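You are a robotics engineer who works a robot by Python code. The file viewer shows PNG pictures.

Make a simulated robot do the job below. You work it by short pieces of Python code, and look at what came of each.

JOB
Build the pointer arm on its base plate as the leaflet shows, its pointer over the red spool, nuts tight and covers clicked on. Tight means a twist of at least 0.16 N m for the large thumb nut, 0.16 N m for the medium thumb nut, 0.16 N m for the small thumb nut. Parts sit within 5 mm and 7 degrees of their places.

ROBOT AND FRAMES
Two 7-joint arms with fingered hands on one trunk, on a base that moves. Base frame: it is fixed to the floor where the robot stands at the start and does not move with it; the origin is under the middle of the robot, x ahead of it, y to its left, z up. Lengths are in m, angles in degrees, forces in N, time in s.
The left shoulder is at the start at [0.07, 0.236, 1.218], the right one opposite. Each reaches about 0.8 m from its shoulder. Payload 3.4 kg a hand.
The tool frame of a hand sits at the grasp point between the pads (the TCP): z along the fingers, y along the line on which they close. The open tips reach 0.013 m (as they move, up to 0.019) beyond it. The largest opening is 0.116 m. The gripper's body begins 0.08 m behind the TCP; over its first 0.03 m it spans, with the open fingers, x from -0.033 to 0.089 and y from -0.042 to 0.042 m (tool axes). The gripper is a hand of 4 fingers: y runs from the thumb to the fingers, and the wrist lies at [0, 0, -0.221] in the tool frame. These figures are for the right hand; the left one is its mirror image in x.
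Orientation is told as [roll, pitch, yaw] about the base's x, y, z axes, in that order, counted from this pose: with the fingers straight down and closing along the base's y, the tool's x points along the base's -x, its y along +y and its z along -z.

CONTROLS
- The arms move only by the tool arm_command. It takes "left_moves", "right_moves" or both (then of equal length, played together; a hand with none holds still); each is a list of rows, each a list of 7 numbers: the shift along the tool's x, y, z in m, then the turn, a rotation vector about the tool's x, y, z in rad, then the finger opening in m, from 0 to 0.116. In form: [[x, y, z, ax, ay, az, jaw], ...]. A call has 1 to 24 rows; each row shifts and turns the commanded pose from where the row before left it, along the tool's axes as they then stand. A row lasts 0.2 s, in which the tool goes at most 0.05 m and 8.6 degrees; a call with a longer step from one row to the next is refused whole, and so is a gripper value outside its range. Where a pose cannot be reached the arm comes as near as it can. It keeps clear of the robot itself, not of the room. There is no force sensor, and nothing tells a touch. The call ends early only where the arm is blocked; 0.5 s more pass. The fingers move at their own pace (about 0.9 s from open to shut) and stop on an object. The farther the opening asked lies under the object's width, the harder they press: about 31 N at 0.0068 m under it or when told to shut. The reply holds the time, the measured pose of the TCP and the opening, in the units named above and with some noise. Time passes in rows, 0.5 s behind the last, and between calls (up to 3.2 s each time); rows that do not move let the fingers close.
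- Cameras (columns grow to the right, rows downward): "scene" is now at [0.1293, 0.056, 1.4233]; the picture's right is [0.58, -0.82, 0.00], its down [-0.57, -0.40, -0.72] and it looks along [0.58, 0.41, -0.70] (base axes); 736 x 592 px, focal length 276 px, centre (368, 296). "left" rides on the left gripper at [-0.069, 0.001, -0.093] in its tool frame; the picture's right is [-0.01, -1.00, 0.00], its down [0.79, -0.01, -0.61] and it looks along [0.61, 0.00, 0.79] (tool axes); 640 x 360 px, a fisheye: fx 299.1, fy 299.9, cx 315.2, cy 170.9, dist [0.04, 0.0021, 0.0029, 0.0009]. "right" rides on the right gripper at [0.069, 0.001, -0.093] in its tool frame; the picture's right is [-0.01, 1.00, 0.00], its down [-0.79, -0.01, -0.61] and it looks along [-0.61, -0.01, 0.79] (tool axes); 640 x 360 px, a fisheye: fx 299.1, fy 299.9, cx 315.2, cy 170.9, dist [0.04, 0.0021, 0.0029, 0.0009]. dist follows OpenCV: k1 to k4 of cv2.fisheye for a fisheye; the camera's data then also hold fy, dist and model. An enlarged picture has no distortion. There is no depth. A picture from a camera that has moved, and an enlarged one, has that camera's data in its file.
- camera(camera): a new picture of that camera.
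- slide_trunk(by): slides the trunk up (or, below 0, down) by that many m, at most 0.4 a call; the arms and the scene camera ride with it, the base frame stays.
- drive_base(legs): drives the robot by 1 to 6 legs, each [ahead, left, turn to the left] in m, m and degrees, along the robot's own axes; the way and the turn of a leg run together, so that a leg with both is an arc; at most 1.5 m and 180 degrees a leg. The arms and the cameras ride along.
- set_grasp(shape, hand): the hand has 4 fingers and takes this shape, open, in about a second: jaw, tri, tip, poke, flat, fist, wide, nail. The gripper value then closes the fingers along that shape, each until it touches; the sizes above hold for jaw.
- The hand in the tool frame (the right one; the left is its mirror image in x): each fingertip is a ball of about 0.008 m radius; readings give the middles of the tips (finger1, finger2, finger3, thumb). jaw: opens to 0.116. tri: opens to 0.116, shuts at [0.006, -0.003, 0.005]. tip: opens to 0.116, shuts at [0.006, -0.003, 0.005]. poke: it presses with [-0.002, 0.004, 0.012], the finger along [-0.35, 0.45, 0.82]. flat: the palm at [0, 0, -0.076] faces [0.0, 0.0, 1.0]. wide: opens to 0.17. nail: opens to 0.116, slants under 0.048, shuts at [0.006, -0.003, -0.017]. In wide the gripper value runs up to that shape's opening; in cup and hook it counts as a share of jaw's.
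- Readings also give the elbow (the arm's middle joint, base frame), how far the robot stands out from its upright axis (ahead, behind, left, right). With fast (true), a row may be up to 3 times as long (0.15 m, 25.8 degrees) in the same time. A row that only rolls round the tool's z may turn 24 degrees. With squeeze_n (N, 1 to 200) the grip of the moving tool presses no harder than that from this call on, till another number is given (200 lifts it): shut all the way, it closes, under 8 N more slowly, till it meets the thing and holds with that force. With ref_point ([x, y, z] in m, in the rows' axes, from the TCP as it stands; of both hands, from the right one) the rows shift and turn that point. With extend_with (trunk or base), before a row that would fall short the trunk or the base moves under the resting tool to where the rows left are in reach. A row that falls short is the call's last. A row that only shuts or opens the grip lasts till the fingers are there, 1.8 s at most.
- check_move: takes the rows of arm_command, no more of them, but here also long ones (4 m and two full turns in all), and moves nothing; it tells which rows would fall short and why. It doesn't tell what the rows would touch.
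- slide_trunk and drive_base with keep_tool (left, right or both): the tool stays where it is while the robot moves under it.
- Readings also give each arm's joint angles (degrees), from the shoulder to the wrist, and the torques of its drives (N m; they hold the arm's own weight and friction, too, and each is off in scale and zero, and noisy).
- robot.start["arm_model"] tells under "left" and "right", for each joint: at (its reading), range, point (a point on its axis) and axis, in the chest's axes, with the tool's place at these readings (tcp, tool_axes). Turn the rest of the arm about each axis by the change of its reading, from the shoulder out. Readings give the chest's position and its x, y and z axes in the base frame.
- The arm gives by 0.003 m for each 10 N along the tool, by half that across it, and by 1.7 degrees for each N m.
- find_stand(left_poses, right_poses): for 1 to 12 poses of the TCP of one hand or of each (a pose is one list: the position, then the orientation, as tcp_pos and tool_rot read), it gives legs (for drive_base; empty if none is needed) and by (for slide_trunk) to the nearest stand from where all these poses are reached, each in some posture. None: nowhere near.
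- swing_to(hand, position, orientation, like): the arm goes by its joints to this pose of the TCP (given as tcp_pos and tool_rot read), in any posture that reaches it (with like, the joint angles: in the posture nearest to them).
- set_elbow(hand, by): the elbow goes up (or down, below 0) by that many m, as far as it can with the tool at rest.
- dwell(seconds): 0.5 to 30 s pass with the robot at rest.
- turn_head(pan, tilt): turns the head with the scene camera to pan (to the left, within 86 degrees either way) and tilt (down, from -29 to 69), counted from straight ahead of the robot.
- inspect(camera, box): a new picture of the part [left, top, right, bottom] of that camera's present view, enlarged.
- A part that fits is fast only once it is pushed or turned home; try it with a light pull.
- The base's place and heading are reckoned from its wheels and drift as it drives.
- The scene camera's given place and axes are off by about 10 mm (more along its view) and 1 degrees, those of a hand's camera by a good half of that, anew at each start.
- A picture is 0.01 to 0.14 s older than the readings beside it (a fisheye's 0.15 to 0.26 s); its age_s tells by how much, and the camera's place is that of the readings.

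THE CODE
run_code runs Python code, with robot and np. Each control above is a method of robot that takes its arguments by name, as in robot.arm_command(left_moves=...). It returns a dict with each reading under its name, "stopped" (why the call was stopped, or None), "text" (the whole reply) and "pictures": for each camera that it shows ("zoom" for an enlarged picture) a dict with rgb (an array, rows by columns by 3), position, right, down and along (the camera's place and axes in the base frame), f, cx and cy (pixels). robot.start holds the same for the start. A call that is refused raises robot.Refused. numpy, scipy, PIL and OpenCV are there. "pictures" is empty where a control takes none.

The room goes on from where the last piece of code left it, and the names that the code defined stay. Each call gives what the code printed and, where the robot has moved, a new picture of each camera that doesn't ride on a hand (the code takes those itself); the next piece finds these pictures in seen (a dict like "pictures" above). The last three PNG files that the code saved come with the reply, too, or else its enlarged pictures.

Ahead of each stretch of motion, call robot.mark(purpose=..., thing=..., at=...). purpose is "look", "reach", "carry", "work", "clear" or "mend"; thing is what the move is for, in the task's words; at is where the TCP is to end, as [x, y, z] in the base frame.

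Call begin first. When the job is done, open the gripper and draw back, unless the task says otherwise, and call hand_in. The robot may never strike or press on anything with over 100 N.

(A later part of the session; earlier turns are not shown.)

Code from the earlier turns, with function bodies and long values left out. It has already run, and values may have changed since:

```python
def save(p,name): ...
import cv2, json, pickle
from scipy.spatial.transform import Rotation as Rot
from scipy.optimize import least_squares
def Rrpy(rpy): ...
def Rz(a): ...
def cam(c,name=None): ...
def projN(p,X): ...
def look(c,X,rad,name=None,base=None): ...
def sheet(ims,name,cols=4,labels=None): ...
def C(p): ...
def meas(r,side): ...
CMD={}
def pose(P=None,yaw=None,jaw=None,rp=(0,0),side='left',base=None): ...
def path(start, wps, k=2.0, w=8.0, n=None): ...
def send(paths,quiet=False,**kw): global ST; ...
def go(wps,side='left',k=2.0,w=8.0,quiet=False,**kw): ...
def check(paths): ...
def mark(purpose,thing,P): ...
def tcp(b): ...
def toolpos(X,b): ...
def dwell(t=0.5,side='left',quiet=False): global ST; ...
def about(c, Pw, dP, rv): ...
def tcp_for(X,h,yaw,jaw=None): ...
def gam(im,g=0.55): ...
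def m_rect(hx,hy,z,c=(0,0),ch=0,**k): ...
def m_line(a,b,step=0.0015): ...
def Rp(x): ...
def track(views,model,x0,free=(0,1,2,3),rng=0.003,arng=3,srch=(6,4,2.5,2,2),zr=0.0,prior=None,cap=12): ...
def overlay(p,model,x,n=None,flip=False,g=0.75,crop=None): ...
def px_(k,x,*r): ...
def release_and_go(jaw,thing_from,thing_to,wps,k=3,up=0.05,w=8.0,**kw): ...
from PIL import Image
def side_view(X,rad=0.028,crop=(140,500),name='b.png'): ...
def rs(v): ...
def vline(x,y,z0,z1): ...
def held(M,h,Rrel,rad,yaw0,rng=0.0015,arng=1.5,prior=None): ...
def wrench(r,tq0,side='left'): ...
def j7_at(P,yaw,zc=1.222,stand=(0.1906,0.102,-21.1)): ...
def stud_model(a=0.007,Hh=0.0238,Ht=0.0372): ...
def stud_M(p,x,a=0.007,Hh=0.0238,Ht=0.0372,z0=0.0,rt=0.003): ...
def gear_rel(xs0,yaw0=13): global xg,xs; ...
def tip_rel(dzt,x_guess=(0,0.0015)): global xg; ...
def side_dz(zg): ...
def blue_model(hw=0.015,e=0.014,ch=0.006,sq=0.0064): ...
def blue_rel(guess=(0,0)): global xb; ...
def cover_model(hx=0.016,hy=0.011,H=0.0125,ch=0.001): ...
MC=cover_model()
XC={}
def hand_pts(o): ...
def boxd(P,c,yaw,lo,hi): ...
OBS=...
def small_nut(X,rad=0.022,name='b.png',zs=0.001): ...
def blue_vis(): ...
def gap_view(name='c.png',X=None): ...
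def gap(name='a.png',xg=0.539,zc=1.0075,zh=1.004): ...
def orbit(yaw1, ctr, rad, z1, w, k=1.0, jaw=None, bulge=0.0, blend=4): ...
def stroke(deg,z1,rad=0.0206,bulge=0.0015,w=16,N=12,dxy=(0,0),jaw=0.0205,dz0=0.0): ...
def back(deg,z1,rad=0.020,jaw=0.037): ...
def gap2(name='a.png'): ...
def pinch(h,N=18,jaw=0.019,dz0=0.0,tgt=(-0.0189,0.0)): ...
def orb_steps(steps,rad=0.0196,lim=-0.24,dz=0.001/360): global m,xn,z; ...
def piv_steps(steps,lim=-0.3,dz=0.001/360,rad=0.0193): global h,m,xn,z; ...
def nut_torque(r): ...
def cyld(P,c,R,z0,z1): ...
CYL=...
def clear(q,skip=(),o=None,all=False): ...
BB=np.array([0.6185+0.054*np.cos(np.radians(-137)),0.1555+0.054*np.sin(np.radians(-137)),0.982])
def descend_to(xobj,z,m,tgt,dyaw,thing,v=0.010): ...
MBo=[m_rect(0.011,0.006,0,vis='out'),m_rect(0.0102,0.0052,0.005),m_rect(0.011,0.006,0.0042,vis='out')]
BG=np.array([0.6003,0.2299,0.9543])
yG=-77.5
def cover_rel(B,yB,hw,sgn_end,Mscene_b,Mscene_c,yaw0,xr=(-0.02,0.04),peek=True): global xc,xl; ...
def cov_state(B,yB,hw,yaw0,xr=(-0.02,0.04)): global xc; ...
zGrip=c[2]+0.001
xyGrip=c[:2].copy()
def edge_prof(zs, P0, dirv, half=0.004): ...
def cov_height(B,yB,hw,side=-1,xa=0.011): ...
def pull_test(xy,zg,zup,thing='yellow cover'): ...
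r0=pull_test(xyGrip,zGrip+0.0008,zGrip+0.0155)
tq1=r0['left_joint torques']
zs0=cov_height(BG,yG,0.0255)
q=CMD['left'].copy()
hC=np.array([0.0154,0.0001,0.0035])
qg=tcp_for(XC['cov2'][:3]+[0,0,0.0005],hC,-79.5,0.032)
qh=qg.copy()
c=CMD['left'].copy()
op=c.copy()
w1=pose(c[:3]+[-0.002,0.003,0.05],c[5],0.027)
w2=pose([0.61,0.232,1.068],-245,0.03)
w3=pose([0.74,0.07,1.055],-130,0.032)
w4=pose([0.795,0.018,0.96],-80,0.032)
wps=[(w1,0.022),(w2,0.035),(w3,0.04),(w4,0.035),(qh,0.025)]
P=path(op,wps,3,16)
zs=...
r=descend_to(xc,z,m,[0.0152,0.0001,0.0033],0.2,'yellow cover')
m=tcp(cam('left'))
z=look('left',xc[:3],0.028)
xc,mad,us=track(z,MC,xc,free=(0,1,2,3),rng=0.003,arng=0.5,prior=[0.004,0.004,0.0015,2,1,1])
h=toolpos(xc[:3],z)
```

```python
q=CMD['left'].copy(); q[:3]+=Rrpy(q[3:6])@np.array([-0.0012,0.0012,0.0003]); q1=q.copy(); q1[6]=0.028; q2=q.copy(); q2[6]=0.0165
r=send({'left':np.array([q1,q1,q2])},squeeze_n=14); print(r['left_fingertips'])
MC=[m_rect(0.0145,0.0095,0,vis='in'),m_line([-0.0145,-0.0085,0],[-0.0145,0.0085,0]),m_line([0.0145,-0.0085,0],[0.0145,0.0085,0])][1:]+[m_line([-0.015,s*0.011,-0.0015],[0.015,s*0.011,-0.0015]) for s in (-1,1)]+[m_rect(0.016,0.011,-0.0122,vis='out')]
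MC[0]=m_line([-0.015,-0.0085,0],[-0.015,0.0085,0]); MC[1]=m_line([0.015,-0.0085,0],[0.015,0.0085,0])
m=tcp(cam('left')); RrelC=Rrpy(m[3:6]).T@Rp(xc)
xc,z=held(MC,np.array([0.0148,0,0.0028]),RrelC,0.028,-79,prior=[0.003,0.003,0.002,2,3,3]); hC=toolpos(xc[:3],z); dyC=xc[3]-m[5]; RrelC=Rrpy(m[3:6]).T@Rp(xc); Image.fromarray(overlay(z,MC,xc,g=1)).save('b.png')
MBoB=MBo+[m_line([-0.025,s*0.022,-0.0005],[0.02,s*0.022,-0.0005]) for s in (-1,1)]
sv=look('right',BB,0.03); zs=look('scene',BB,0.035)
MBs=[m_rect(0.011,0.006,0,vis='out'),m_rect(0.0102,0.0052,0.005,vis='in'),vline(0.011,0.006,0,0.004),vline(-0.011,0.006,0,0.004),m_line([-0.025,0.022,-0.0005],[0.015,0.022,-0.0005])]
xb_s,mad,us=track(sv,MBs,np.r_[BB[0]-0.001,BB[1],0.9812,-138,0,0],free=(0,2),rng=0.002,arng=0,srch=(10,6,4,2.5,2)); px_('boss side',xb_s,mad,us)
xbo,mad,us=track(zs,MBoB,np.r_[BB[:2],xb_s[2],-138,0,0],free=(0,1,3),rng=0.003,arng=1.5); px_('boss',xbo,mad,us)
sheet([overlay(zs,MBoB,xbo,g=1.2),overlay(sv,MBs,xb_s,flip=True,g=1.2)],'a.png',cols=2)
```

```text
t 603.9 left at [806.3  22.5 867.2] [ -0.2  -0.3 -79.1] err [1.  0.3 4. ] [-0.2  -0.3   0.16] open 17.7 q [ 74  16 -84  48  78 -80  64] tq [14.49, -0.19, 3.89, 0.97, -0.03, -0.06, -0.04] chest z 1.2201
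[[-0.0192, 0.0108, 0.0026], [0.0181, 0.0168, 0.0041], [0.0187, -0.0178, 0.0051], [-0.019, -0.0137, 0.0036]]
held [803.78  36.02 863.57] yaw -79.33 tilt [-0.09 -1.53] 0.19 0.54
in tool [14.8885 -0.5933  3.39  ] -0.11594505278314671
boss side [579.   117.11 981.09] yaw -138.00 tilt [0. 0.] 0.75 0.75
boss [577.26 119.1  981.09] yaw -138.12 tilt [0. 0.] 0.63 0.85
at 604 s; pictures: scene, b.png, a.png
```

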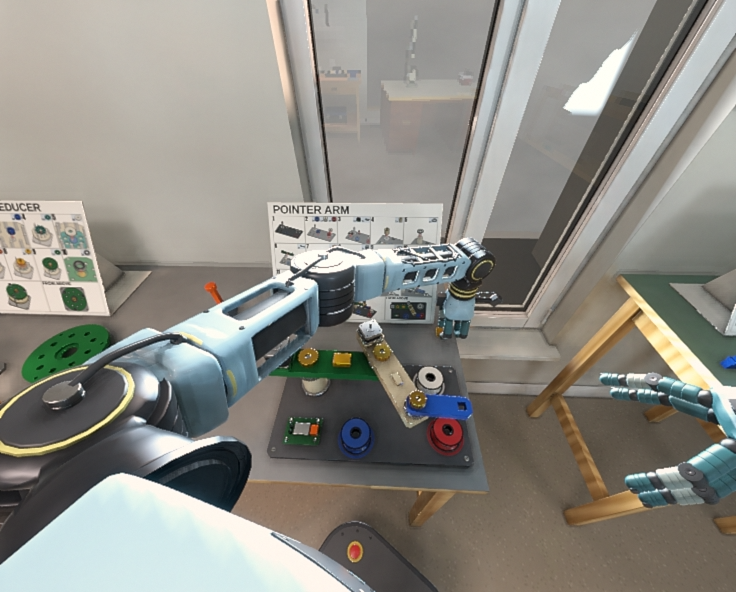

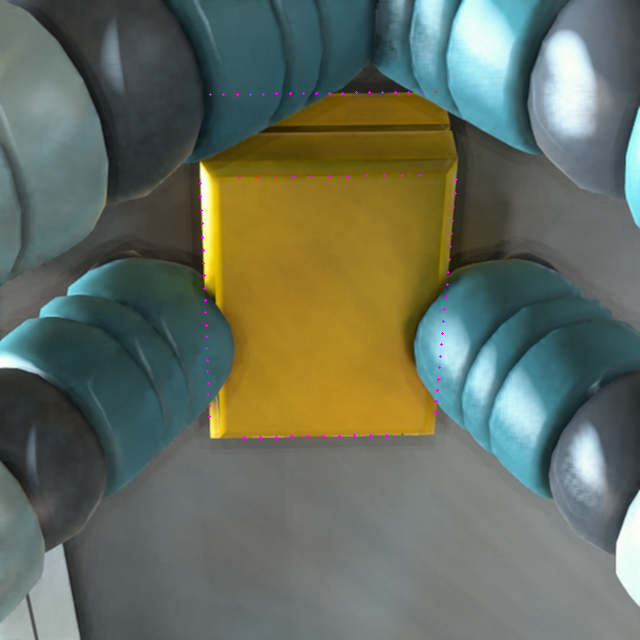

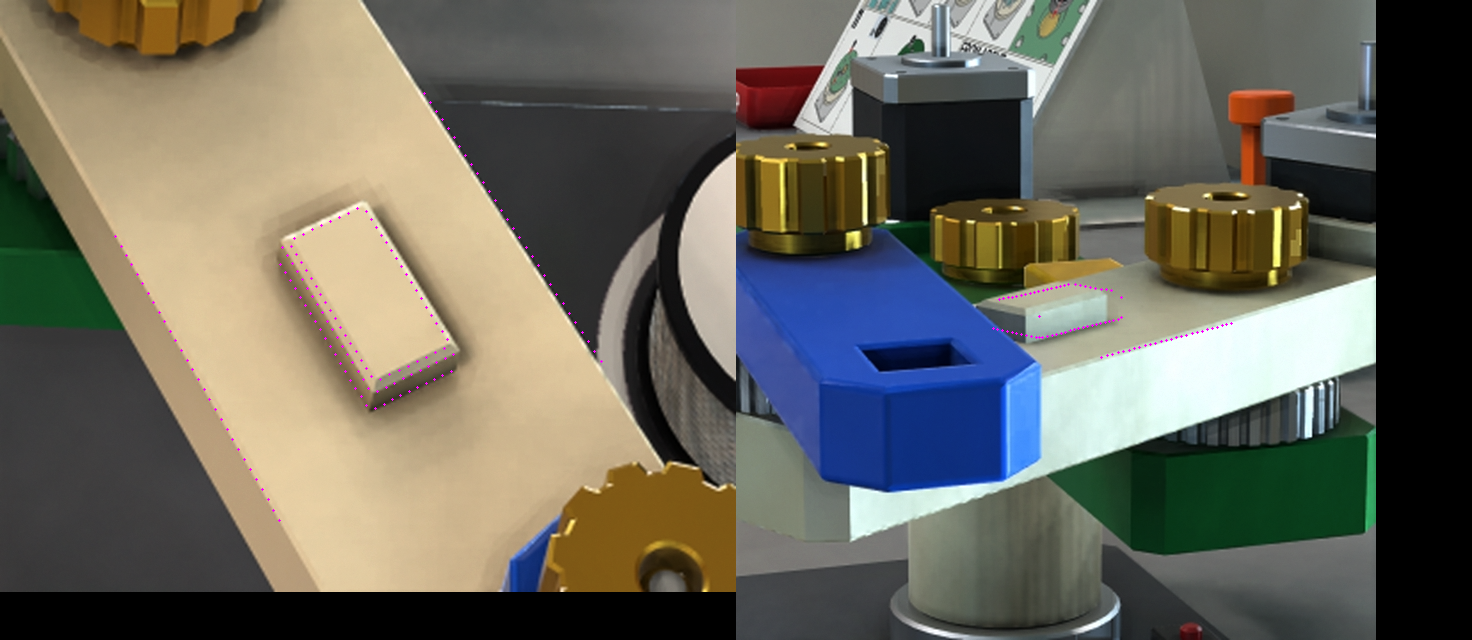

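```python
BB=np.array([0.5772,0.1190,0.9811]); yB=-138.1
stud_now=BB[:2]+0.056*np.array([np.cos(np.radians(yB)),np.sin(np.radians(yB))]); hole_now=BB[:2]-0.054*np.array([np.cos(np.radians(yB)),np.sin(np.radians(yB))]); print(stud_now,hole_now)
for k in ('gearS','nutS','blue3'): CYL[k]=(stud_now,)+CYL[k][1:]
for k in ('blue','blue2'): OBS[k]=(stud_now,-80)+OBS[k][2:]
CYL['nutM']=(hole_now,)+CYL['nutM'][1:]; OBS.pop('cov2',None)
qh=tcp_for(BB+[0,0,0.0125+0.0125-0.002],hC,yB-dyC); qa=qh.copy(); qa[2]=1.05; qa[:2]+=[0.003,0.003]
c=CMD['left'].copy()
w1=pose(c[:3]+[-0.002,0,0.02],c[5]); w2=pose([0.775,0.03,0.97],-85); w3=pose([0.66,0.08,1.055],-115)
wps=[(w1,0.01),(w2,0.035),(w3,0.04),(qa,0.03)]
P=path(c,wps,3,8); print(len(P),min(clear(q,o=0.018) for q in P),clear(qh,('beige',),o=0.018,all=True)); check({'left':P})
mark('carry','yellow cover',qh); r=send({'left':P},squeeze_n=9); print(r['left_fingertips'])
p=cam('left','a.png'); xc,z=held(MC,hC,RrelC,0.04,-138,prior=[0.003,0.003,0.002,2,3,3]); Image.fromarray(overlay(z,MC,xc,g=0.8)).save('b.png')
```

```text
[0.5355 0.0816] [0.6174 0.1551]
15 (11.6, 'leaf') [(2.7, 'blue2'), (3.0, 'blue3'), (5.1, 'blue')]
check 15 rows: every row is in reach
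left fingertips at the last pose, as now bent (base frame): [[0.56, 0.089, 1.051], [0.593, 0.109, 1.049], [0.569, 0.136, 1.049], [0.543, 0.108, 1.051]]
t 608.2 left at [ 569.7  112.8 1053.1] [  -0.1   -0.1 -138. ] err [0.2 1.2 3.1] [-0.1  -0.1  -0.05] open 16.2 q [  86   52  -75  131   96 -101   52] tq [8.9, -0.07, 4.62, -0.93, -0.09, 0.02, -0.04] chest z 1.2198
[[-0.0189, 0.0163, 0.0047], [0.0181, 0.0168, 0.0041], [0.0184, -0.0172, 0.0049], [-0.019, -0.0159, 0.005]]
held [ 581.57  123.21 1049.23] yaw -138.58 tilt [-3.18 -3.74] 0.18 0.76
in tool [14.8116 -1.0291  4.9631] -0.5087627328277335
at 608 s; pictures: scene, a.png, b.png
```

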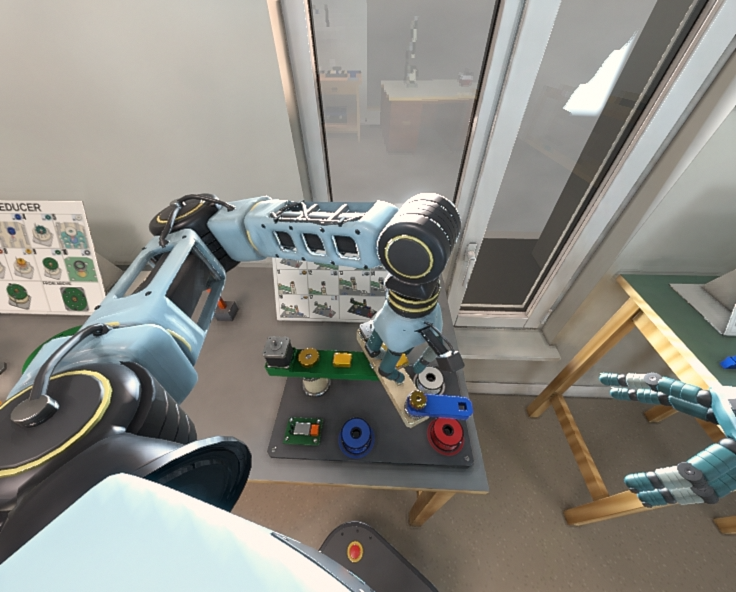

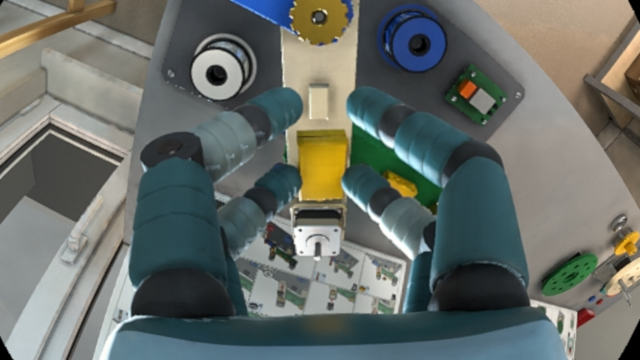

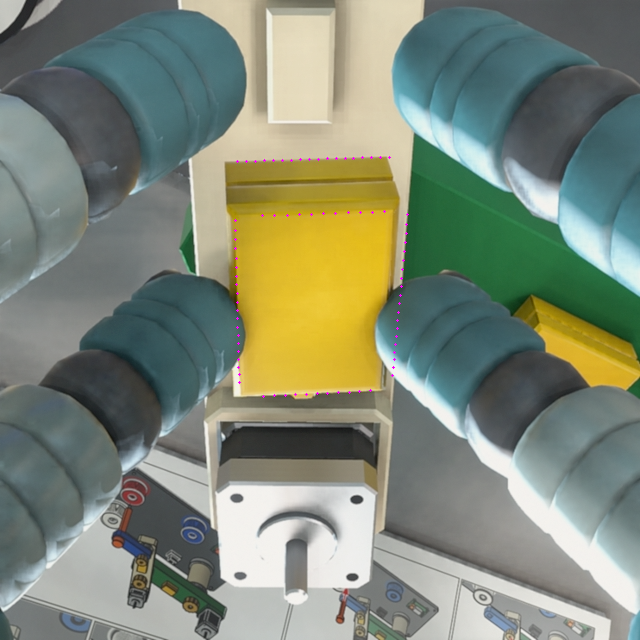

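```python
m=tcp(cam('left')); Xh=m[:3]+Rrpy(m[3:6])@[0.0148,0,0.0035]; z=look('left',Xh,0.024); s=look('right',Xh-[0,0,0.005],0.022)
MC2=[m_rect(0.0145,0.0095,0),m_line([-0.015,0.011,-0.0015],[0.015,0.011,-0.0015]),m_line([-0.015,-0.011,-0.0015],[0.015,-0.011,-0.0015]),m_rect(0.016,0.011,-0.0127,vis='out'),m_rect(0.016,0.011,-0.0015,vis='out')]
x,mad,us=track(z,MC,np.r_[Xh,-138.2,0,0],free=range(6),rng=0.0008,arng=1,prior=[0.003,0.003,0.001,2,4,4]); px_('held',x,mad,us); print(toolpos(x[:3],z)*1000)
Image.fromarray(cv2.resize(overlay(z,MC,x,g=1),None,fx=1.6,fy=1.6,interpolation=cv2.INTER_CUBIC)).save('a.png')
Image.fromarray(cv2.resize(overlay(s,MC,x,g=1,flip=True)[150:490,150:490],None,fx=3,fy=3,interpolation=cv2.INTER_CUBIC)).save('b.png')
```

```text
held [ 581.56  123.2  1049.25] yaw -138.39 tilt [-3.06 -3.27] 0.21 0.78
[14.799  -1.03    4.9364]
at 608 s; pictures: a.png, b.png
```

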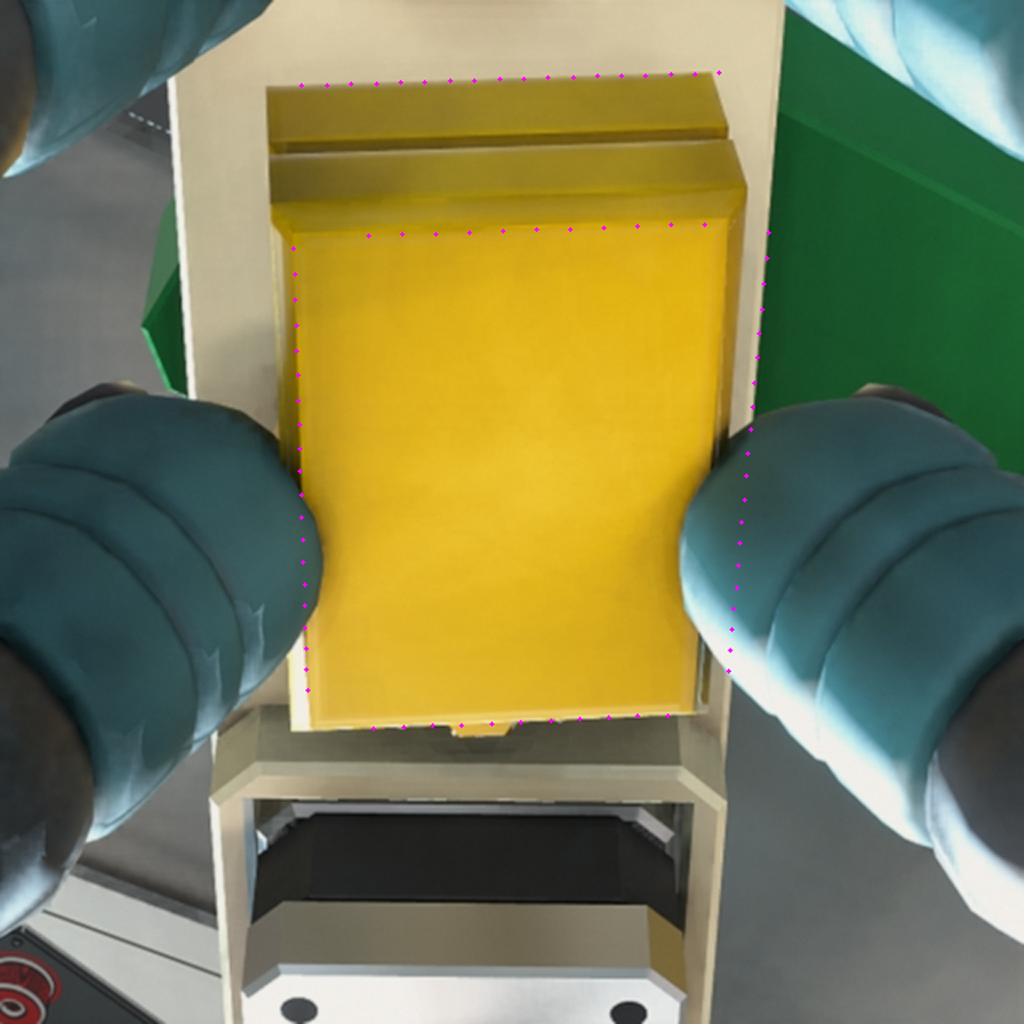

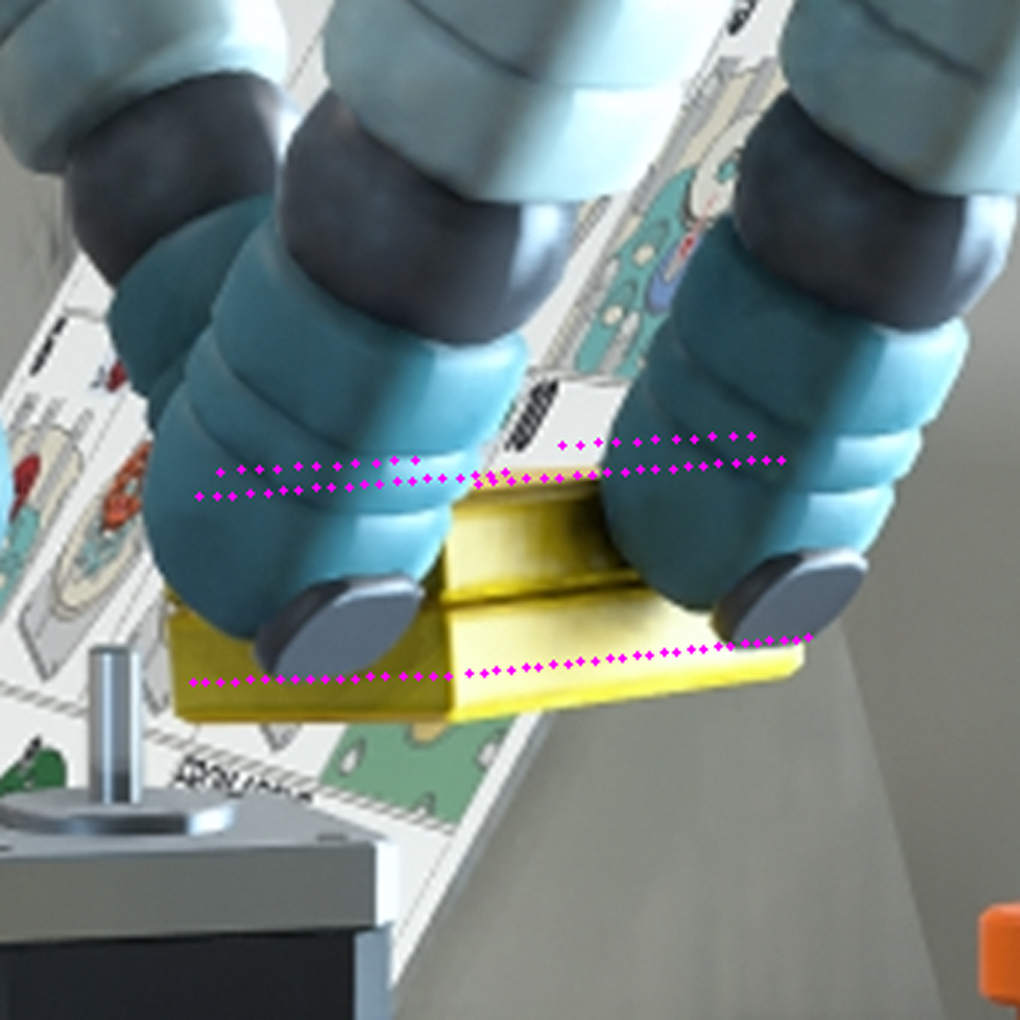

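```python
import inspect as _i
p=cam('left'); m=tcp(p); print(m)
Xc=m[:3]+Rrpy(m[3:6])@hC
z=look('left',Xc-[0,0,0.02],0.06,'a.png')
s=side_view((Xc+BB)/2,0.06,(0,640),'b.png')
print(s['rgb'].shape)
```

```text
[   0.5712    0.1126    1.0542    0.088    -0.1426 -138.073     0.0165]
(640, 640, 3)
at 608 s; pictures: a.png, b.png
```

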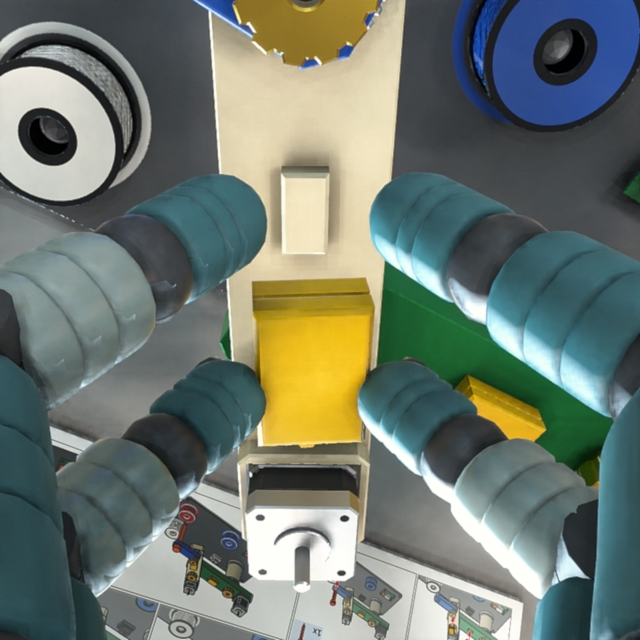

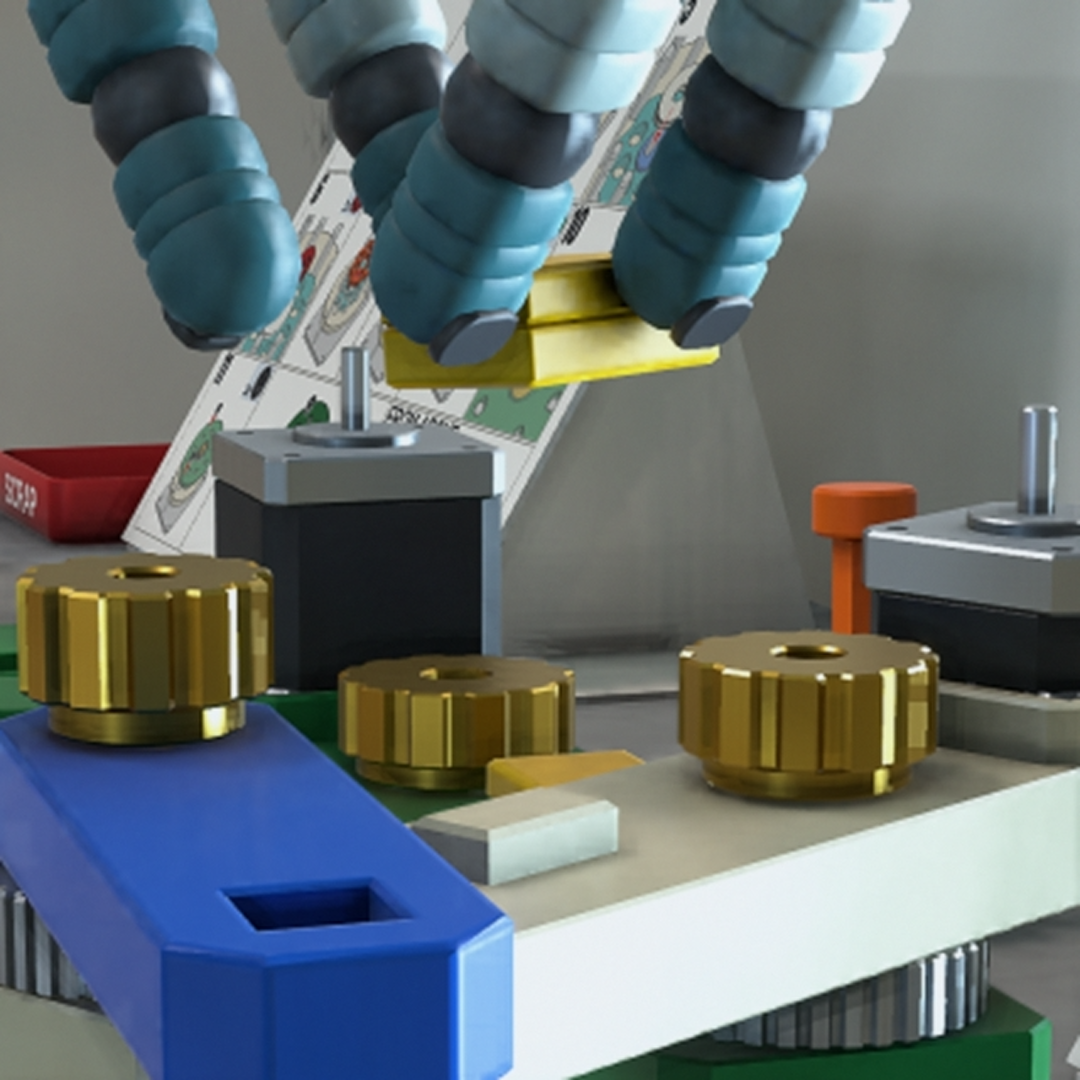

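```python
for k_,M_ in (('MC',MC),('MBo',MBo),('MBoB',MBoB),('MBs',MBs)):
    print(k_,len(M_))
    for e in M_:
        try: print('  ',type(e), {kk:(np.round(np.array(vv)[[0,-1]]*1000,1).tolist() if hasattr(vv,'shape') and np.ndim(vv)==2 else vv) for kk,vv in e.items()} if isinstance(e,dict) else [ (np.round(v[[0,-1]]*1000,1).tolist() if hasattr(v,'shape') and np.ndim(v)==2 else v) for v in e])
        except Exception as ex: print(ex)
```

```text
MC 5
   <class 'dict'> {'P': [[-15.0, -7.6, 0.0], [-15.0, 7.6, 0.0]], 'T': [[0.0, 1000.0, 0.0], [0.0, 1000.0, 0.0]], 'N': [[0.0, 0.0, 0.0], [0.0, 0.0, 0.0]], 'vis': None}
   <class 'dict'> {'P': [[15.0, -7.6, 0.0], [15.0, 7.6, 0.0]], 'T': [[0.0, 1000.0, 0.0], [0.0, 1000.0, 0.0]], 'N': [[0.0, 0.0, 0.0], [0.0, 0.0, 0.0]], 'vis': None}
   <class 'dict'> {'P': [[-13.5, -11.0, -1.5], [13.5, -11.0, -1.5]], 'T': [[1000.0, 0.0, 0.0], [1000.0, 0.0, 0.0]], 'N': [[0.0, 0.0, 0.0], [0.0, 0.0, 0.0]], 'vis': None}
   <class 'dict'> {'P': [[-13.5, 11.0, -1.5], [13.5, 11.0, -1.5]], 'T': [[1000.0, 0.0, 0.0], [1000.0, 0.0, 0.0]], 'N': [[0.0, 0.0, 0.0], [0.0, 0.0, 0.0]], 'vis': None}
   <class 'dict'> {'P': [[16.0, -10.2, -12.2], [15.2, -11.0, -12.2]], 'T': [[0.0, 1000.0, 0.0], [1000.0, 0.0, 0.0]], 'N': [[1000.0, -0.0, 0.0], [0.0, -1000.0, 0.0]], 'vis': 'out'}
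MBo 3
   <class 'dict'> {'P': [[11.0, -5.2, 0.0], [10.2, -6.0, 0.0]], 'T': [[0.0, 1000.0, 0.0], [1000.0, 0.0, 0.0]], 'N': [[1000.0, -0.0, 0.0], [0.0, -1000.0, 0.0]], 'vis': 'out'}
   <class 'dict'> {'P': [[10.2, -4.4, 5.0], [9.4, -5.2, 5.0]], 'T': [[0.0, 1000.0, 0.0], [1000.0, 0.0, 0.0]], 'N': [[1000.0, -0.0, 0.0], [0.0, -1000.0, 0.0]], 'vis': None}
   <class 'dict'> {'P': [[11.0, -5.2, 4.2], [10.2, -6.0, 4.2]], 'T': [[0.0, 1000.0, 0.0], [1000.0, 0.0, 0.0]], 'N': [[1000.0, -0.0, 0.0], [0.0, -1000.0, 0.0]], 'vis': 'out'}
MBoB 5
   <class 'dict'> {'P': [[11.0, -5.2, 0.0], [10.2, -6.0, 0.0]], 'T': [[0.0, 1000.0, 0.0], [1000.0, 0.0, 0.0]], 'N': [[1000.0, -0.0, 0.0], [0.0, -1000.0, 0.0]], 'vis': 'out'}
   <class 'dict'> {'P': [[10.2, -4.4, 5.0], [9.4, -5.2, 5.0]], 'T': [[0.0, 1000.0, 0.0], [1000.0, 0.0, 0.0]], 'N': [[1000.0, -0.0, 0.0], [0.0, -1000.0, 0.0]], 'vis': None}
   <class 'dict'> {'P': [[11.0, -5.2, 4.2], [10.2, -6.0, 4.2]], 'T': [[0.0, 1000.0, 0.0], [1000.0, 0.0, 0.0]], 'N': [[1000.0, -0.0, 0.0], [0.0, -1000.0, 0.0]], 'vis': 'out'}
   <class 'dict'> {'P': [[-22.8, -22.0, -0.5], [17.7, -22.0, -0.5]], 'T': [[1000.0, 0.0, 0.0], [1000.0, 0.0, 0.0]], 'N': [[0.0, 0.0, 0.0], [0.0, 0.0, 0.0]], 'vis': None}
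   <class 'dict'> {'P': [[-22.8, 22.0, -0.5], [17.7, 22.0, -0.5]], 'T': [[1000.0, 0.0, 0.0], [1000.0, 0.0, 0.0]], 'N': [[0.0, 0.0, 0.0], [0.0, 0.0, 0.0]], 'vis': None}
MBs 5
   <class 'dict'> {'P': [[11.0, -5.2, 0.0], [10.2, -6.0, 0.0]], 'T': [[0.0, 1000.0, 0.0], [1000.0, 0.0, 0.0]], 'N': [[1000.0, -0.0, 0.0], [0.0, -1000.0, 0.0]], 'vis': 'out'}
   <class 'dict'> {'P': [[10.2, -4.4, 5.0], [9.4, -5.2, 5.0]], 'T': [[0.0, 1000.0, 0.0], [1000.0, 0.0, 0.0]], 'N': [[1000.0, -0.0, 0.0], [0.0, -1000.0, 0.0]], 'vis': 'in'}
   <class 'dict'> {'P': [[11.0, 6.0, 0.2], [11.0, 6.0, 3.8]], 'T': [[0.0, 0.0, 1000.0], [0.0, 0.0, 1000.0]], 'N': [[0.0, 0.0, 0.0], [0.0, 0.0, 0.0]], 'vis': None}
   <class 'dict'> {'P': [[-11.0, 6.0, 0.2], [-11.0, 6.0, 3.8]], 'T': [[0.0, 0.0, 1000.0], [0.0, 0.0, 1000.0]], 'N': [[0.0, 0.0, 0.0], [0.0, 0.0, 0.0]], 'vis': None}
   <class 'dict'> {'P': [[-23.0, 22.0, -0.5], [13.0, 22.0, -0.5]], 'T': [[1000.0, 0.0, 0.0], [1000.0, 0.0, 0.0]], 'N': [[0.0, 0.0, 0.0], [0.0, 0.0, 0.0]], 'vis': None}
at 608 s; pictures: none, as the robot has not moved
```

```python
xc,z=held(MC,hC,RrelC,0.04,-138,prior=[0.003,0.003,0.002,2,4,4])
zb=look('left',BB,0.04)
xb,mad,us=track(zb,MBoB,np.r_[BB,yB,0,0],free=(0,1,2,3),rng=0.002,arng=0.5,prior=[0.002,0.002,0.002,1,1,1]); px_('boss hand',xb,mad,us)
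sb=look('right',BB,0.03)
xs_,mad,us=track(sb,MBs,np.r_[BB,yB,0,0],free=(0,2),rng=0.003,arng=0,zr=0.0,prior=[0.004,0.004,0.004,1,1,1]); px_('boss side',xs_,mad,us)
sc=look('right',xc[:3]-[0,0,0.008],0.03)
MCs=[m_rect(0.016,0.011,-0.0133,vis='out'),m_line([0.016,0.011,-0.013],[0.016,0.011,-0.003],0.0007),m_line([0.016,-0.011,-0.013],[0.016,-0.011,-0.008],0.0007),m_line([-0.016,0.011,-0.013],[-0.016,0.011,-0.0105],0.0007)]
sheet([overlay(z,MC,xc,g=0.8),overlay(zb,MBoB,xb,g=0.9),overlay(sc,MCs,xc,flip=True),overlay(sb,MBs,xs_,flip=True)],'a.png',cols=2)
```

```text
held [ 581.49  123.33 1049.17] yaw -136.63 tilt [-0.89 -1.69] 0.34 0.79
in tool [14.8393 -1.1731  5.0221] 1.447791439002799
boss hand [578.94 118.11 980.47] yaw -137.82 tilt [0. 0.] 0.24 0.64
boss side [576.54 116.89 981.42] yaw -138.10 tilt [0. 0.] 0.77 0.72
at 608 s; pictures: a.png
```

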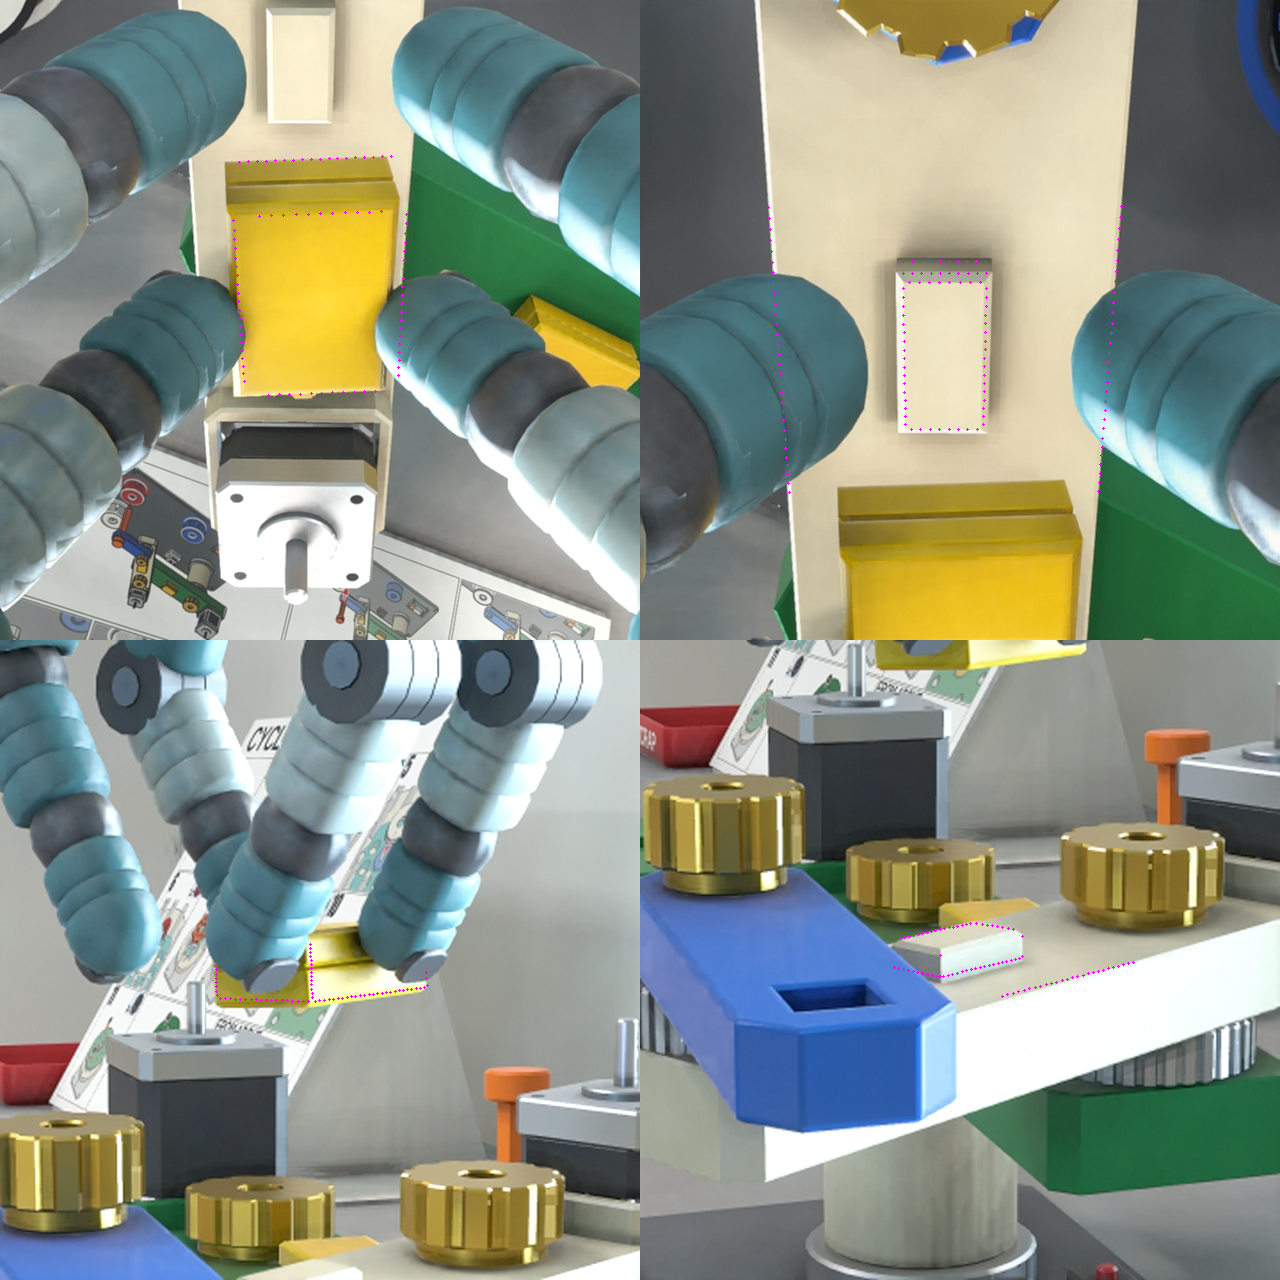

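```python
MCh=[m_line([0.015,-0.009,0],[0.015,0.009,0],0.0008),m_line([-0.015,-0.009,0],[-0.015,-0.003,0],0.0008),m_line([-0.015,0.003,0],[-0.015,0.009,0],0.0008),
     m_line([0.016,-0.011,-0.0133],[0.016,0.011,-0.0133],0.0008),m_line([0.016,0.011,-0.013],[0.016,0.011,-0.002],0.0005),m_line([0.016,-0.011,-0.013],[0.016,-0.011,-0.002],0.0005)]
z1=look('left',xc[:3]-[0,0,0.004],0.024); s1=look('right',xc[:3]-[0,0,0.008],0.016)
Image.fromarray(cv2.resize(gam(z1['rgb'],0.9),(1280,1280),interpolation=cv2.INTER_CUBIC)).save('a.png')
Image.fromarray(cv2.resize(gam(s1['rgb'],0.9)[::-1,::-1],(1280,1280),interpolation=cv2.INTER_CUBIC)).save('b.png')
print(z1['rgb'].shape,s1['rgb'].shape)
```

```text
(640, 640, 3) (640, 640, 3)
at 608 s; pictures: a.png, b.png
```

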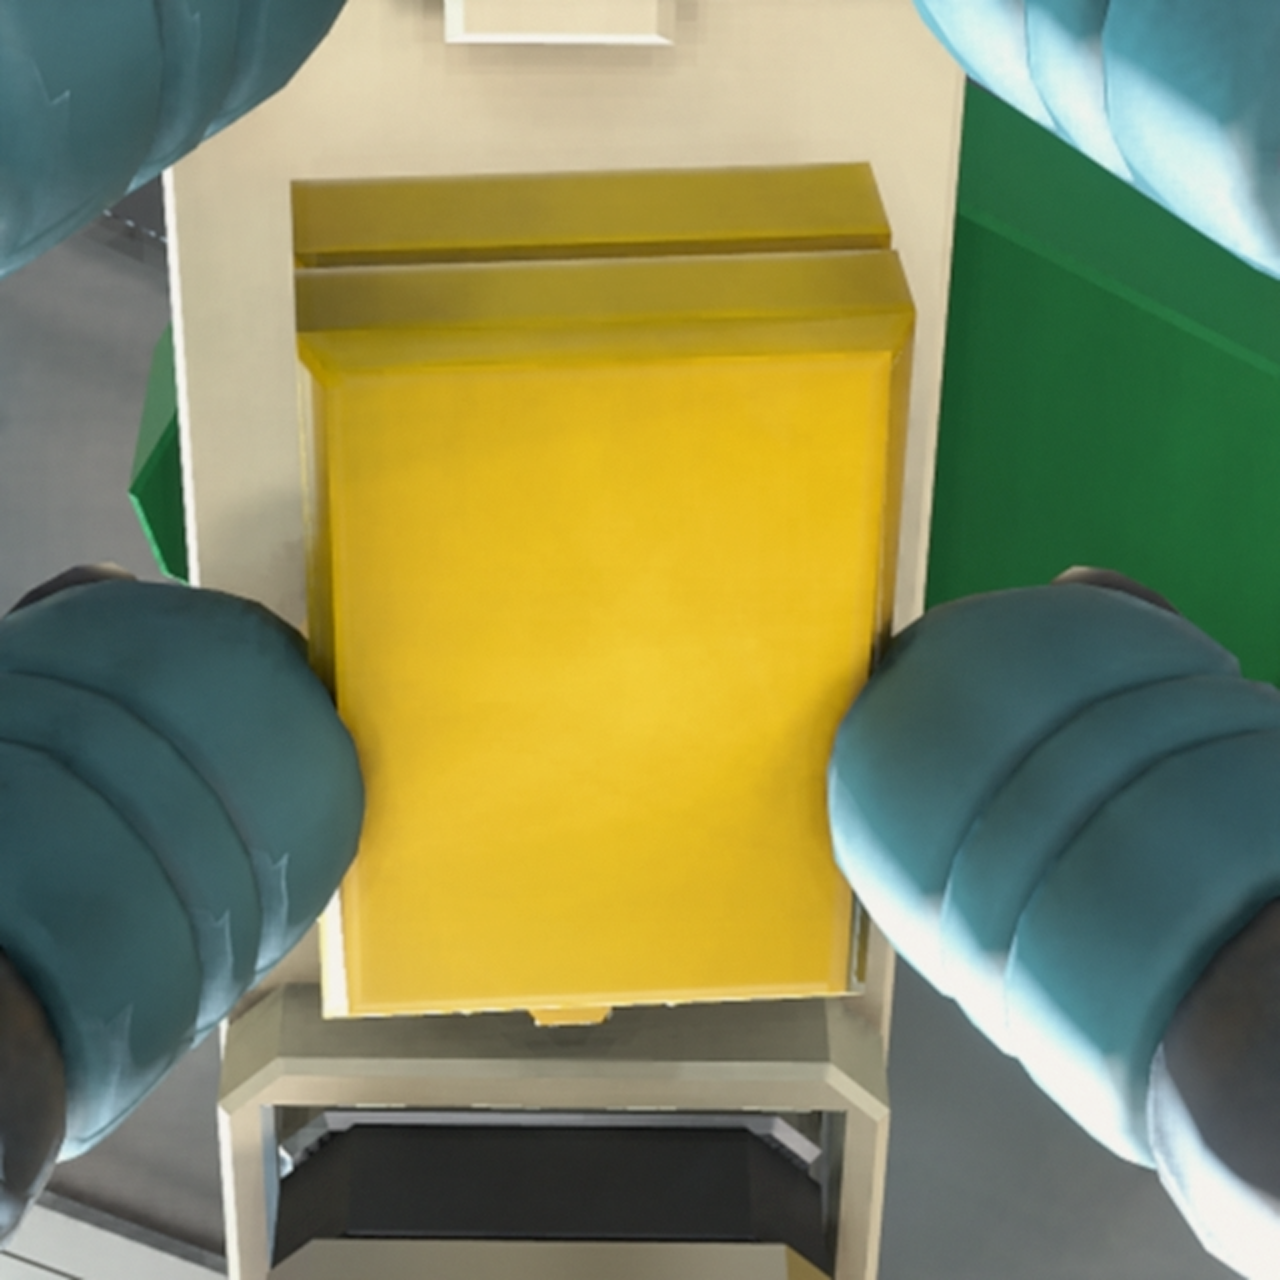

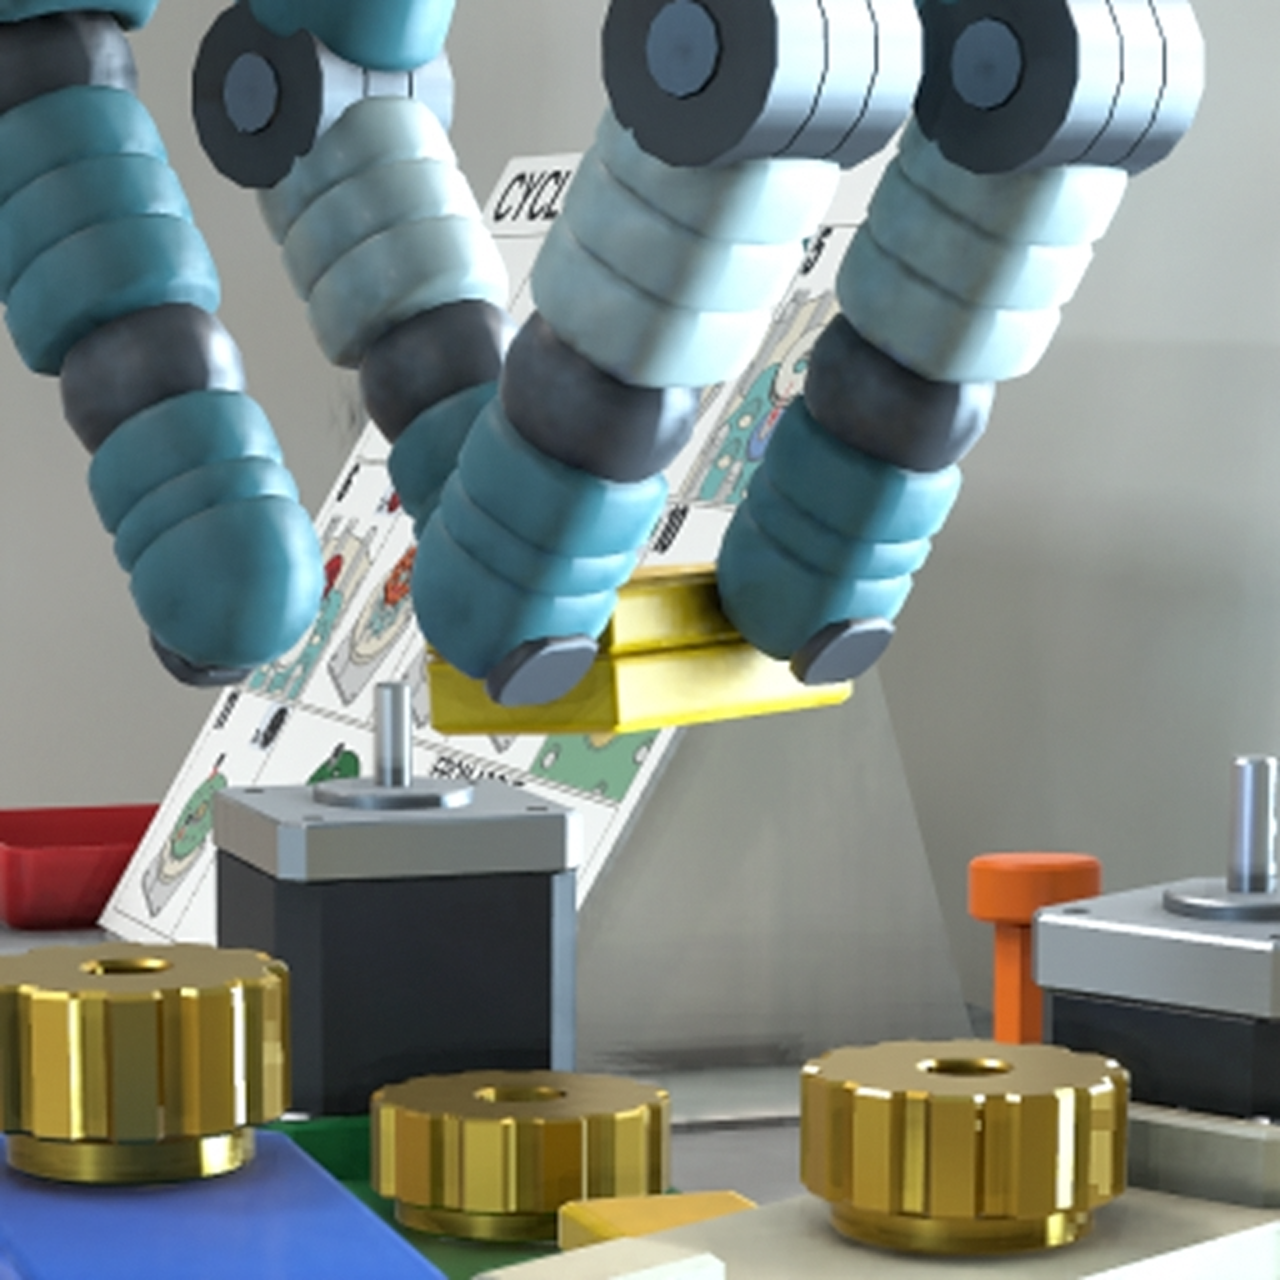

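```python
Ph=np.array([[16,11,-13.3],[16,-11,-13.3],[16,11,-1.5],[16,-11,-1.5],[-16,11,-1.5],[-16,-11,-1.5]])/1000
uh=(np.array([[291,182],[868,162],[298,334],[914,312],[324,1017],[862,995]])+0.5)/2-0.5
Ps=np.array([[16,-11,-13.3],[16,11,-13.3],[-16,11,-13.3],[16,11,-1.5]])/1000
us_=639-((np.array([[434,732],[615,733],[851,700],[614,585]])+0.5)/2-0.5)
def rs(v):
    x=np.r_[v[:3]/1000,v[3:6]]; R=Rp(x); hz=np.array([1,1,v[8]])
    a=projN(C(z1),(Ph*hz)@R.T+x[:3])-uh; b=projN(C(s1),(Ps*hz)@R.T+x[:3]+np.array([v[6],0,v[7]])/1000)-us_
    return np.r_[a.ravel()*0.5,b.ravel(),(v[8]-1)/0.05]
so=least_squares(rs,np.r_[xc[:3]*1000,xc[3:6],0,0,1]); print(np.round(so.x,2),np.round(so.fun,1))
xc2=np.r_[so.x[:3]/1000,so.x[3:6]]; Rl=Rz(np.radians(-137.8)); print('cover up axis in link frame (deg)',np.degrees(Rl.T@Rp(xc2)[:,2]))
print('in tool',toolpos(xc2[:3],z1)*1000, 'bottom in tool',toolpos(xc2[:3]+Rp(xc2)@[0,0,-0.0133],z1)*1000)
xbb,mad,us=track(zb,MBoB,np.r_[BB,yB,0,0],free=range(6),rng=0.002,arng=0.5,prior=[0.002,0.002,0.002,1,2,2]); px_('boss hand',xbb,mad,us)
print('boss - cover bottom',Rl.T@(xb[:3]-xc2[:3]-Rp(xc2)@[0,0,-0.0133])*1000)
```

```text
[ 583.09  123.26 1048.2  -137.88   -1.68   -3.22   -2.08    0.44    1.03] [ 0.6 -1.6 -0.6 -1.  -0.6  1.1 -0.5  1.6  0.7 -0.1  0.5 -0.1  0.9  0.5 -1.5  0.7 -1.6  0.6  2.1 -1.8  0.6]
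cover up axis in link frame (deg) [ 1.2511 -3.4058 57.1808]
in tool [15.9811 -0.0509  5.9906] bottom in tool [16.3083  0.7179 19.2643]
boss hand [578.78 117.94 980.78] yaw -137.95 tilt [ 0.27 -0.83] 0.21 0.61
boss - cover bottom [  6.8235   0.2436 -54.4538]
at 608 s; pictures: none, as the robot has not moved
```

```python
c=CMD['left'].copy(); bt=xc2[:3]+Rp(xc2)@[0,0,-0.0133]; m=tcp(z1)
d=xb[:3]-bt; d[2]+=0.0095
Pw=c[:3]+(bt-m[:3])
rv=-2.5*Rl[:,0]
print('check up axis',np.degrees(Rl.T@Rot.from_rotvec(np.radians(rv)).as_matrix()@Rp(xc2)[:,2]))
q2=about(c,Pw,d,rv); q1=q2.copy(); q1[2]+=0.022; print(q2, clear(q2,all=True))
hC=toolpos(xc2[:3],z1); RrelC=Rrpy(m[3:6]).T@Rp(xc2)
mark('carry','yellow cover',q2)
r=go([(q1,0.012),(q2,0.008)],k=2); r=dwell(0.5); tq0=r['left_joint torques']
m=meas(r,'left'); Xc=m[:3]+Rrpy(m[3:6])@hC
z1=look('left',Xc-[0,0,0.008],0.028); s1=look('right',BB+[0,0,0.008],0.016); zs=look('scene',BB+[0,0,0.008],0.03)
Image.fromarray(cv2.resize(gam(z1['rgb'],0.9),(1280,1280),interpolation=cv2.INTER_CUBIC)).save('a.png')
Image.fromarray(cv2.resize(gam(s1['rgb'],0.9)[::-1,::-1],(1280,1280),interpolation=cv2.INTER_CUBIC)).save('b.png')
Image.fromarray(gam(zs['rgb'],0.7)).save('c.png')
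```

```text
check up axis [ 1.2511 -0.9084 57.2749]
[   0.5652    0.1062    1.0051   -2.5      -0.008  -137.9839    0.0165] [(-0.0, 'blue2'), (0.0, 'blue3'), (2.9, 'blue')]
t 610.0 left at [ 565.7  106.3 1008.5] [  -2.1   -0.3 -138. ] err [0.5 0.1 3.4] [ 0.4  -0.29 -0.05] open 15.6 q [ 81  50 -79 130  90 -98  52] tq [8.91, 1.27, 4.7, 0.58, -0.04, 0.01, -0.12] chest z 1.2198
dwell t 610.5 err [0.5 0.2 3.3] [ 0.4  -0.29 -0.05] open 15.6 tq [9.47, 1.04, 5.0, 0.12, 0.07, -0.05, -0.07] chest [0.1934, 0.0986, 1.2198]
at 611 s; pictures: scene, a.png, b.png, c.png
```

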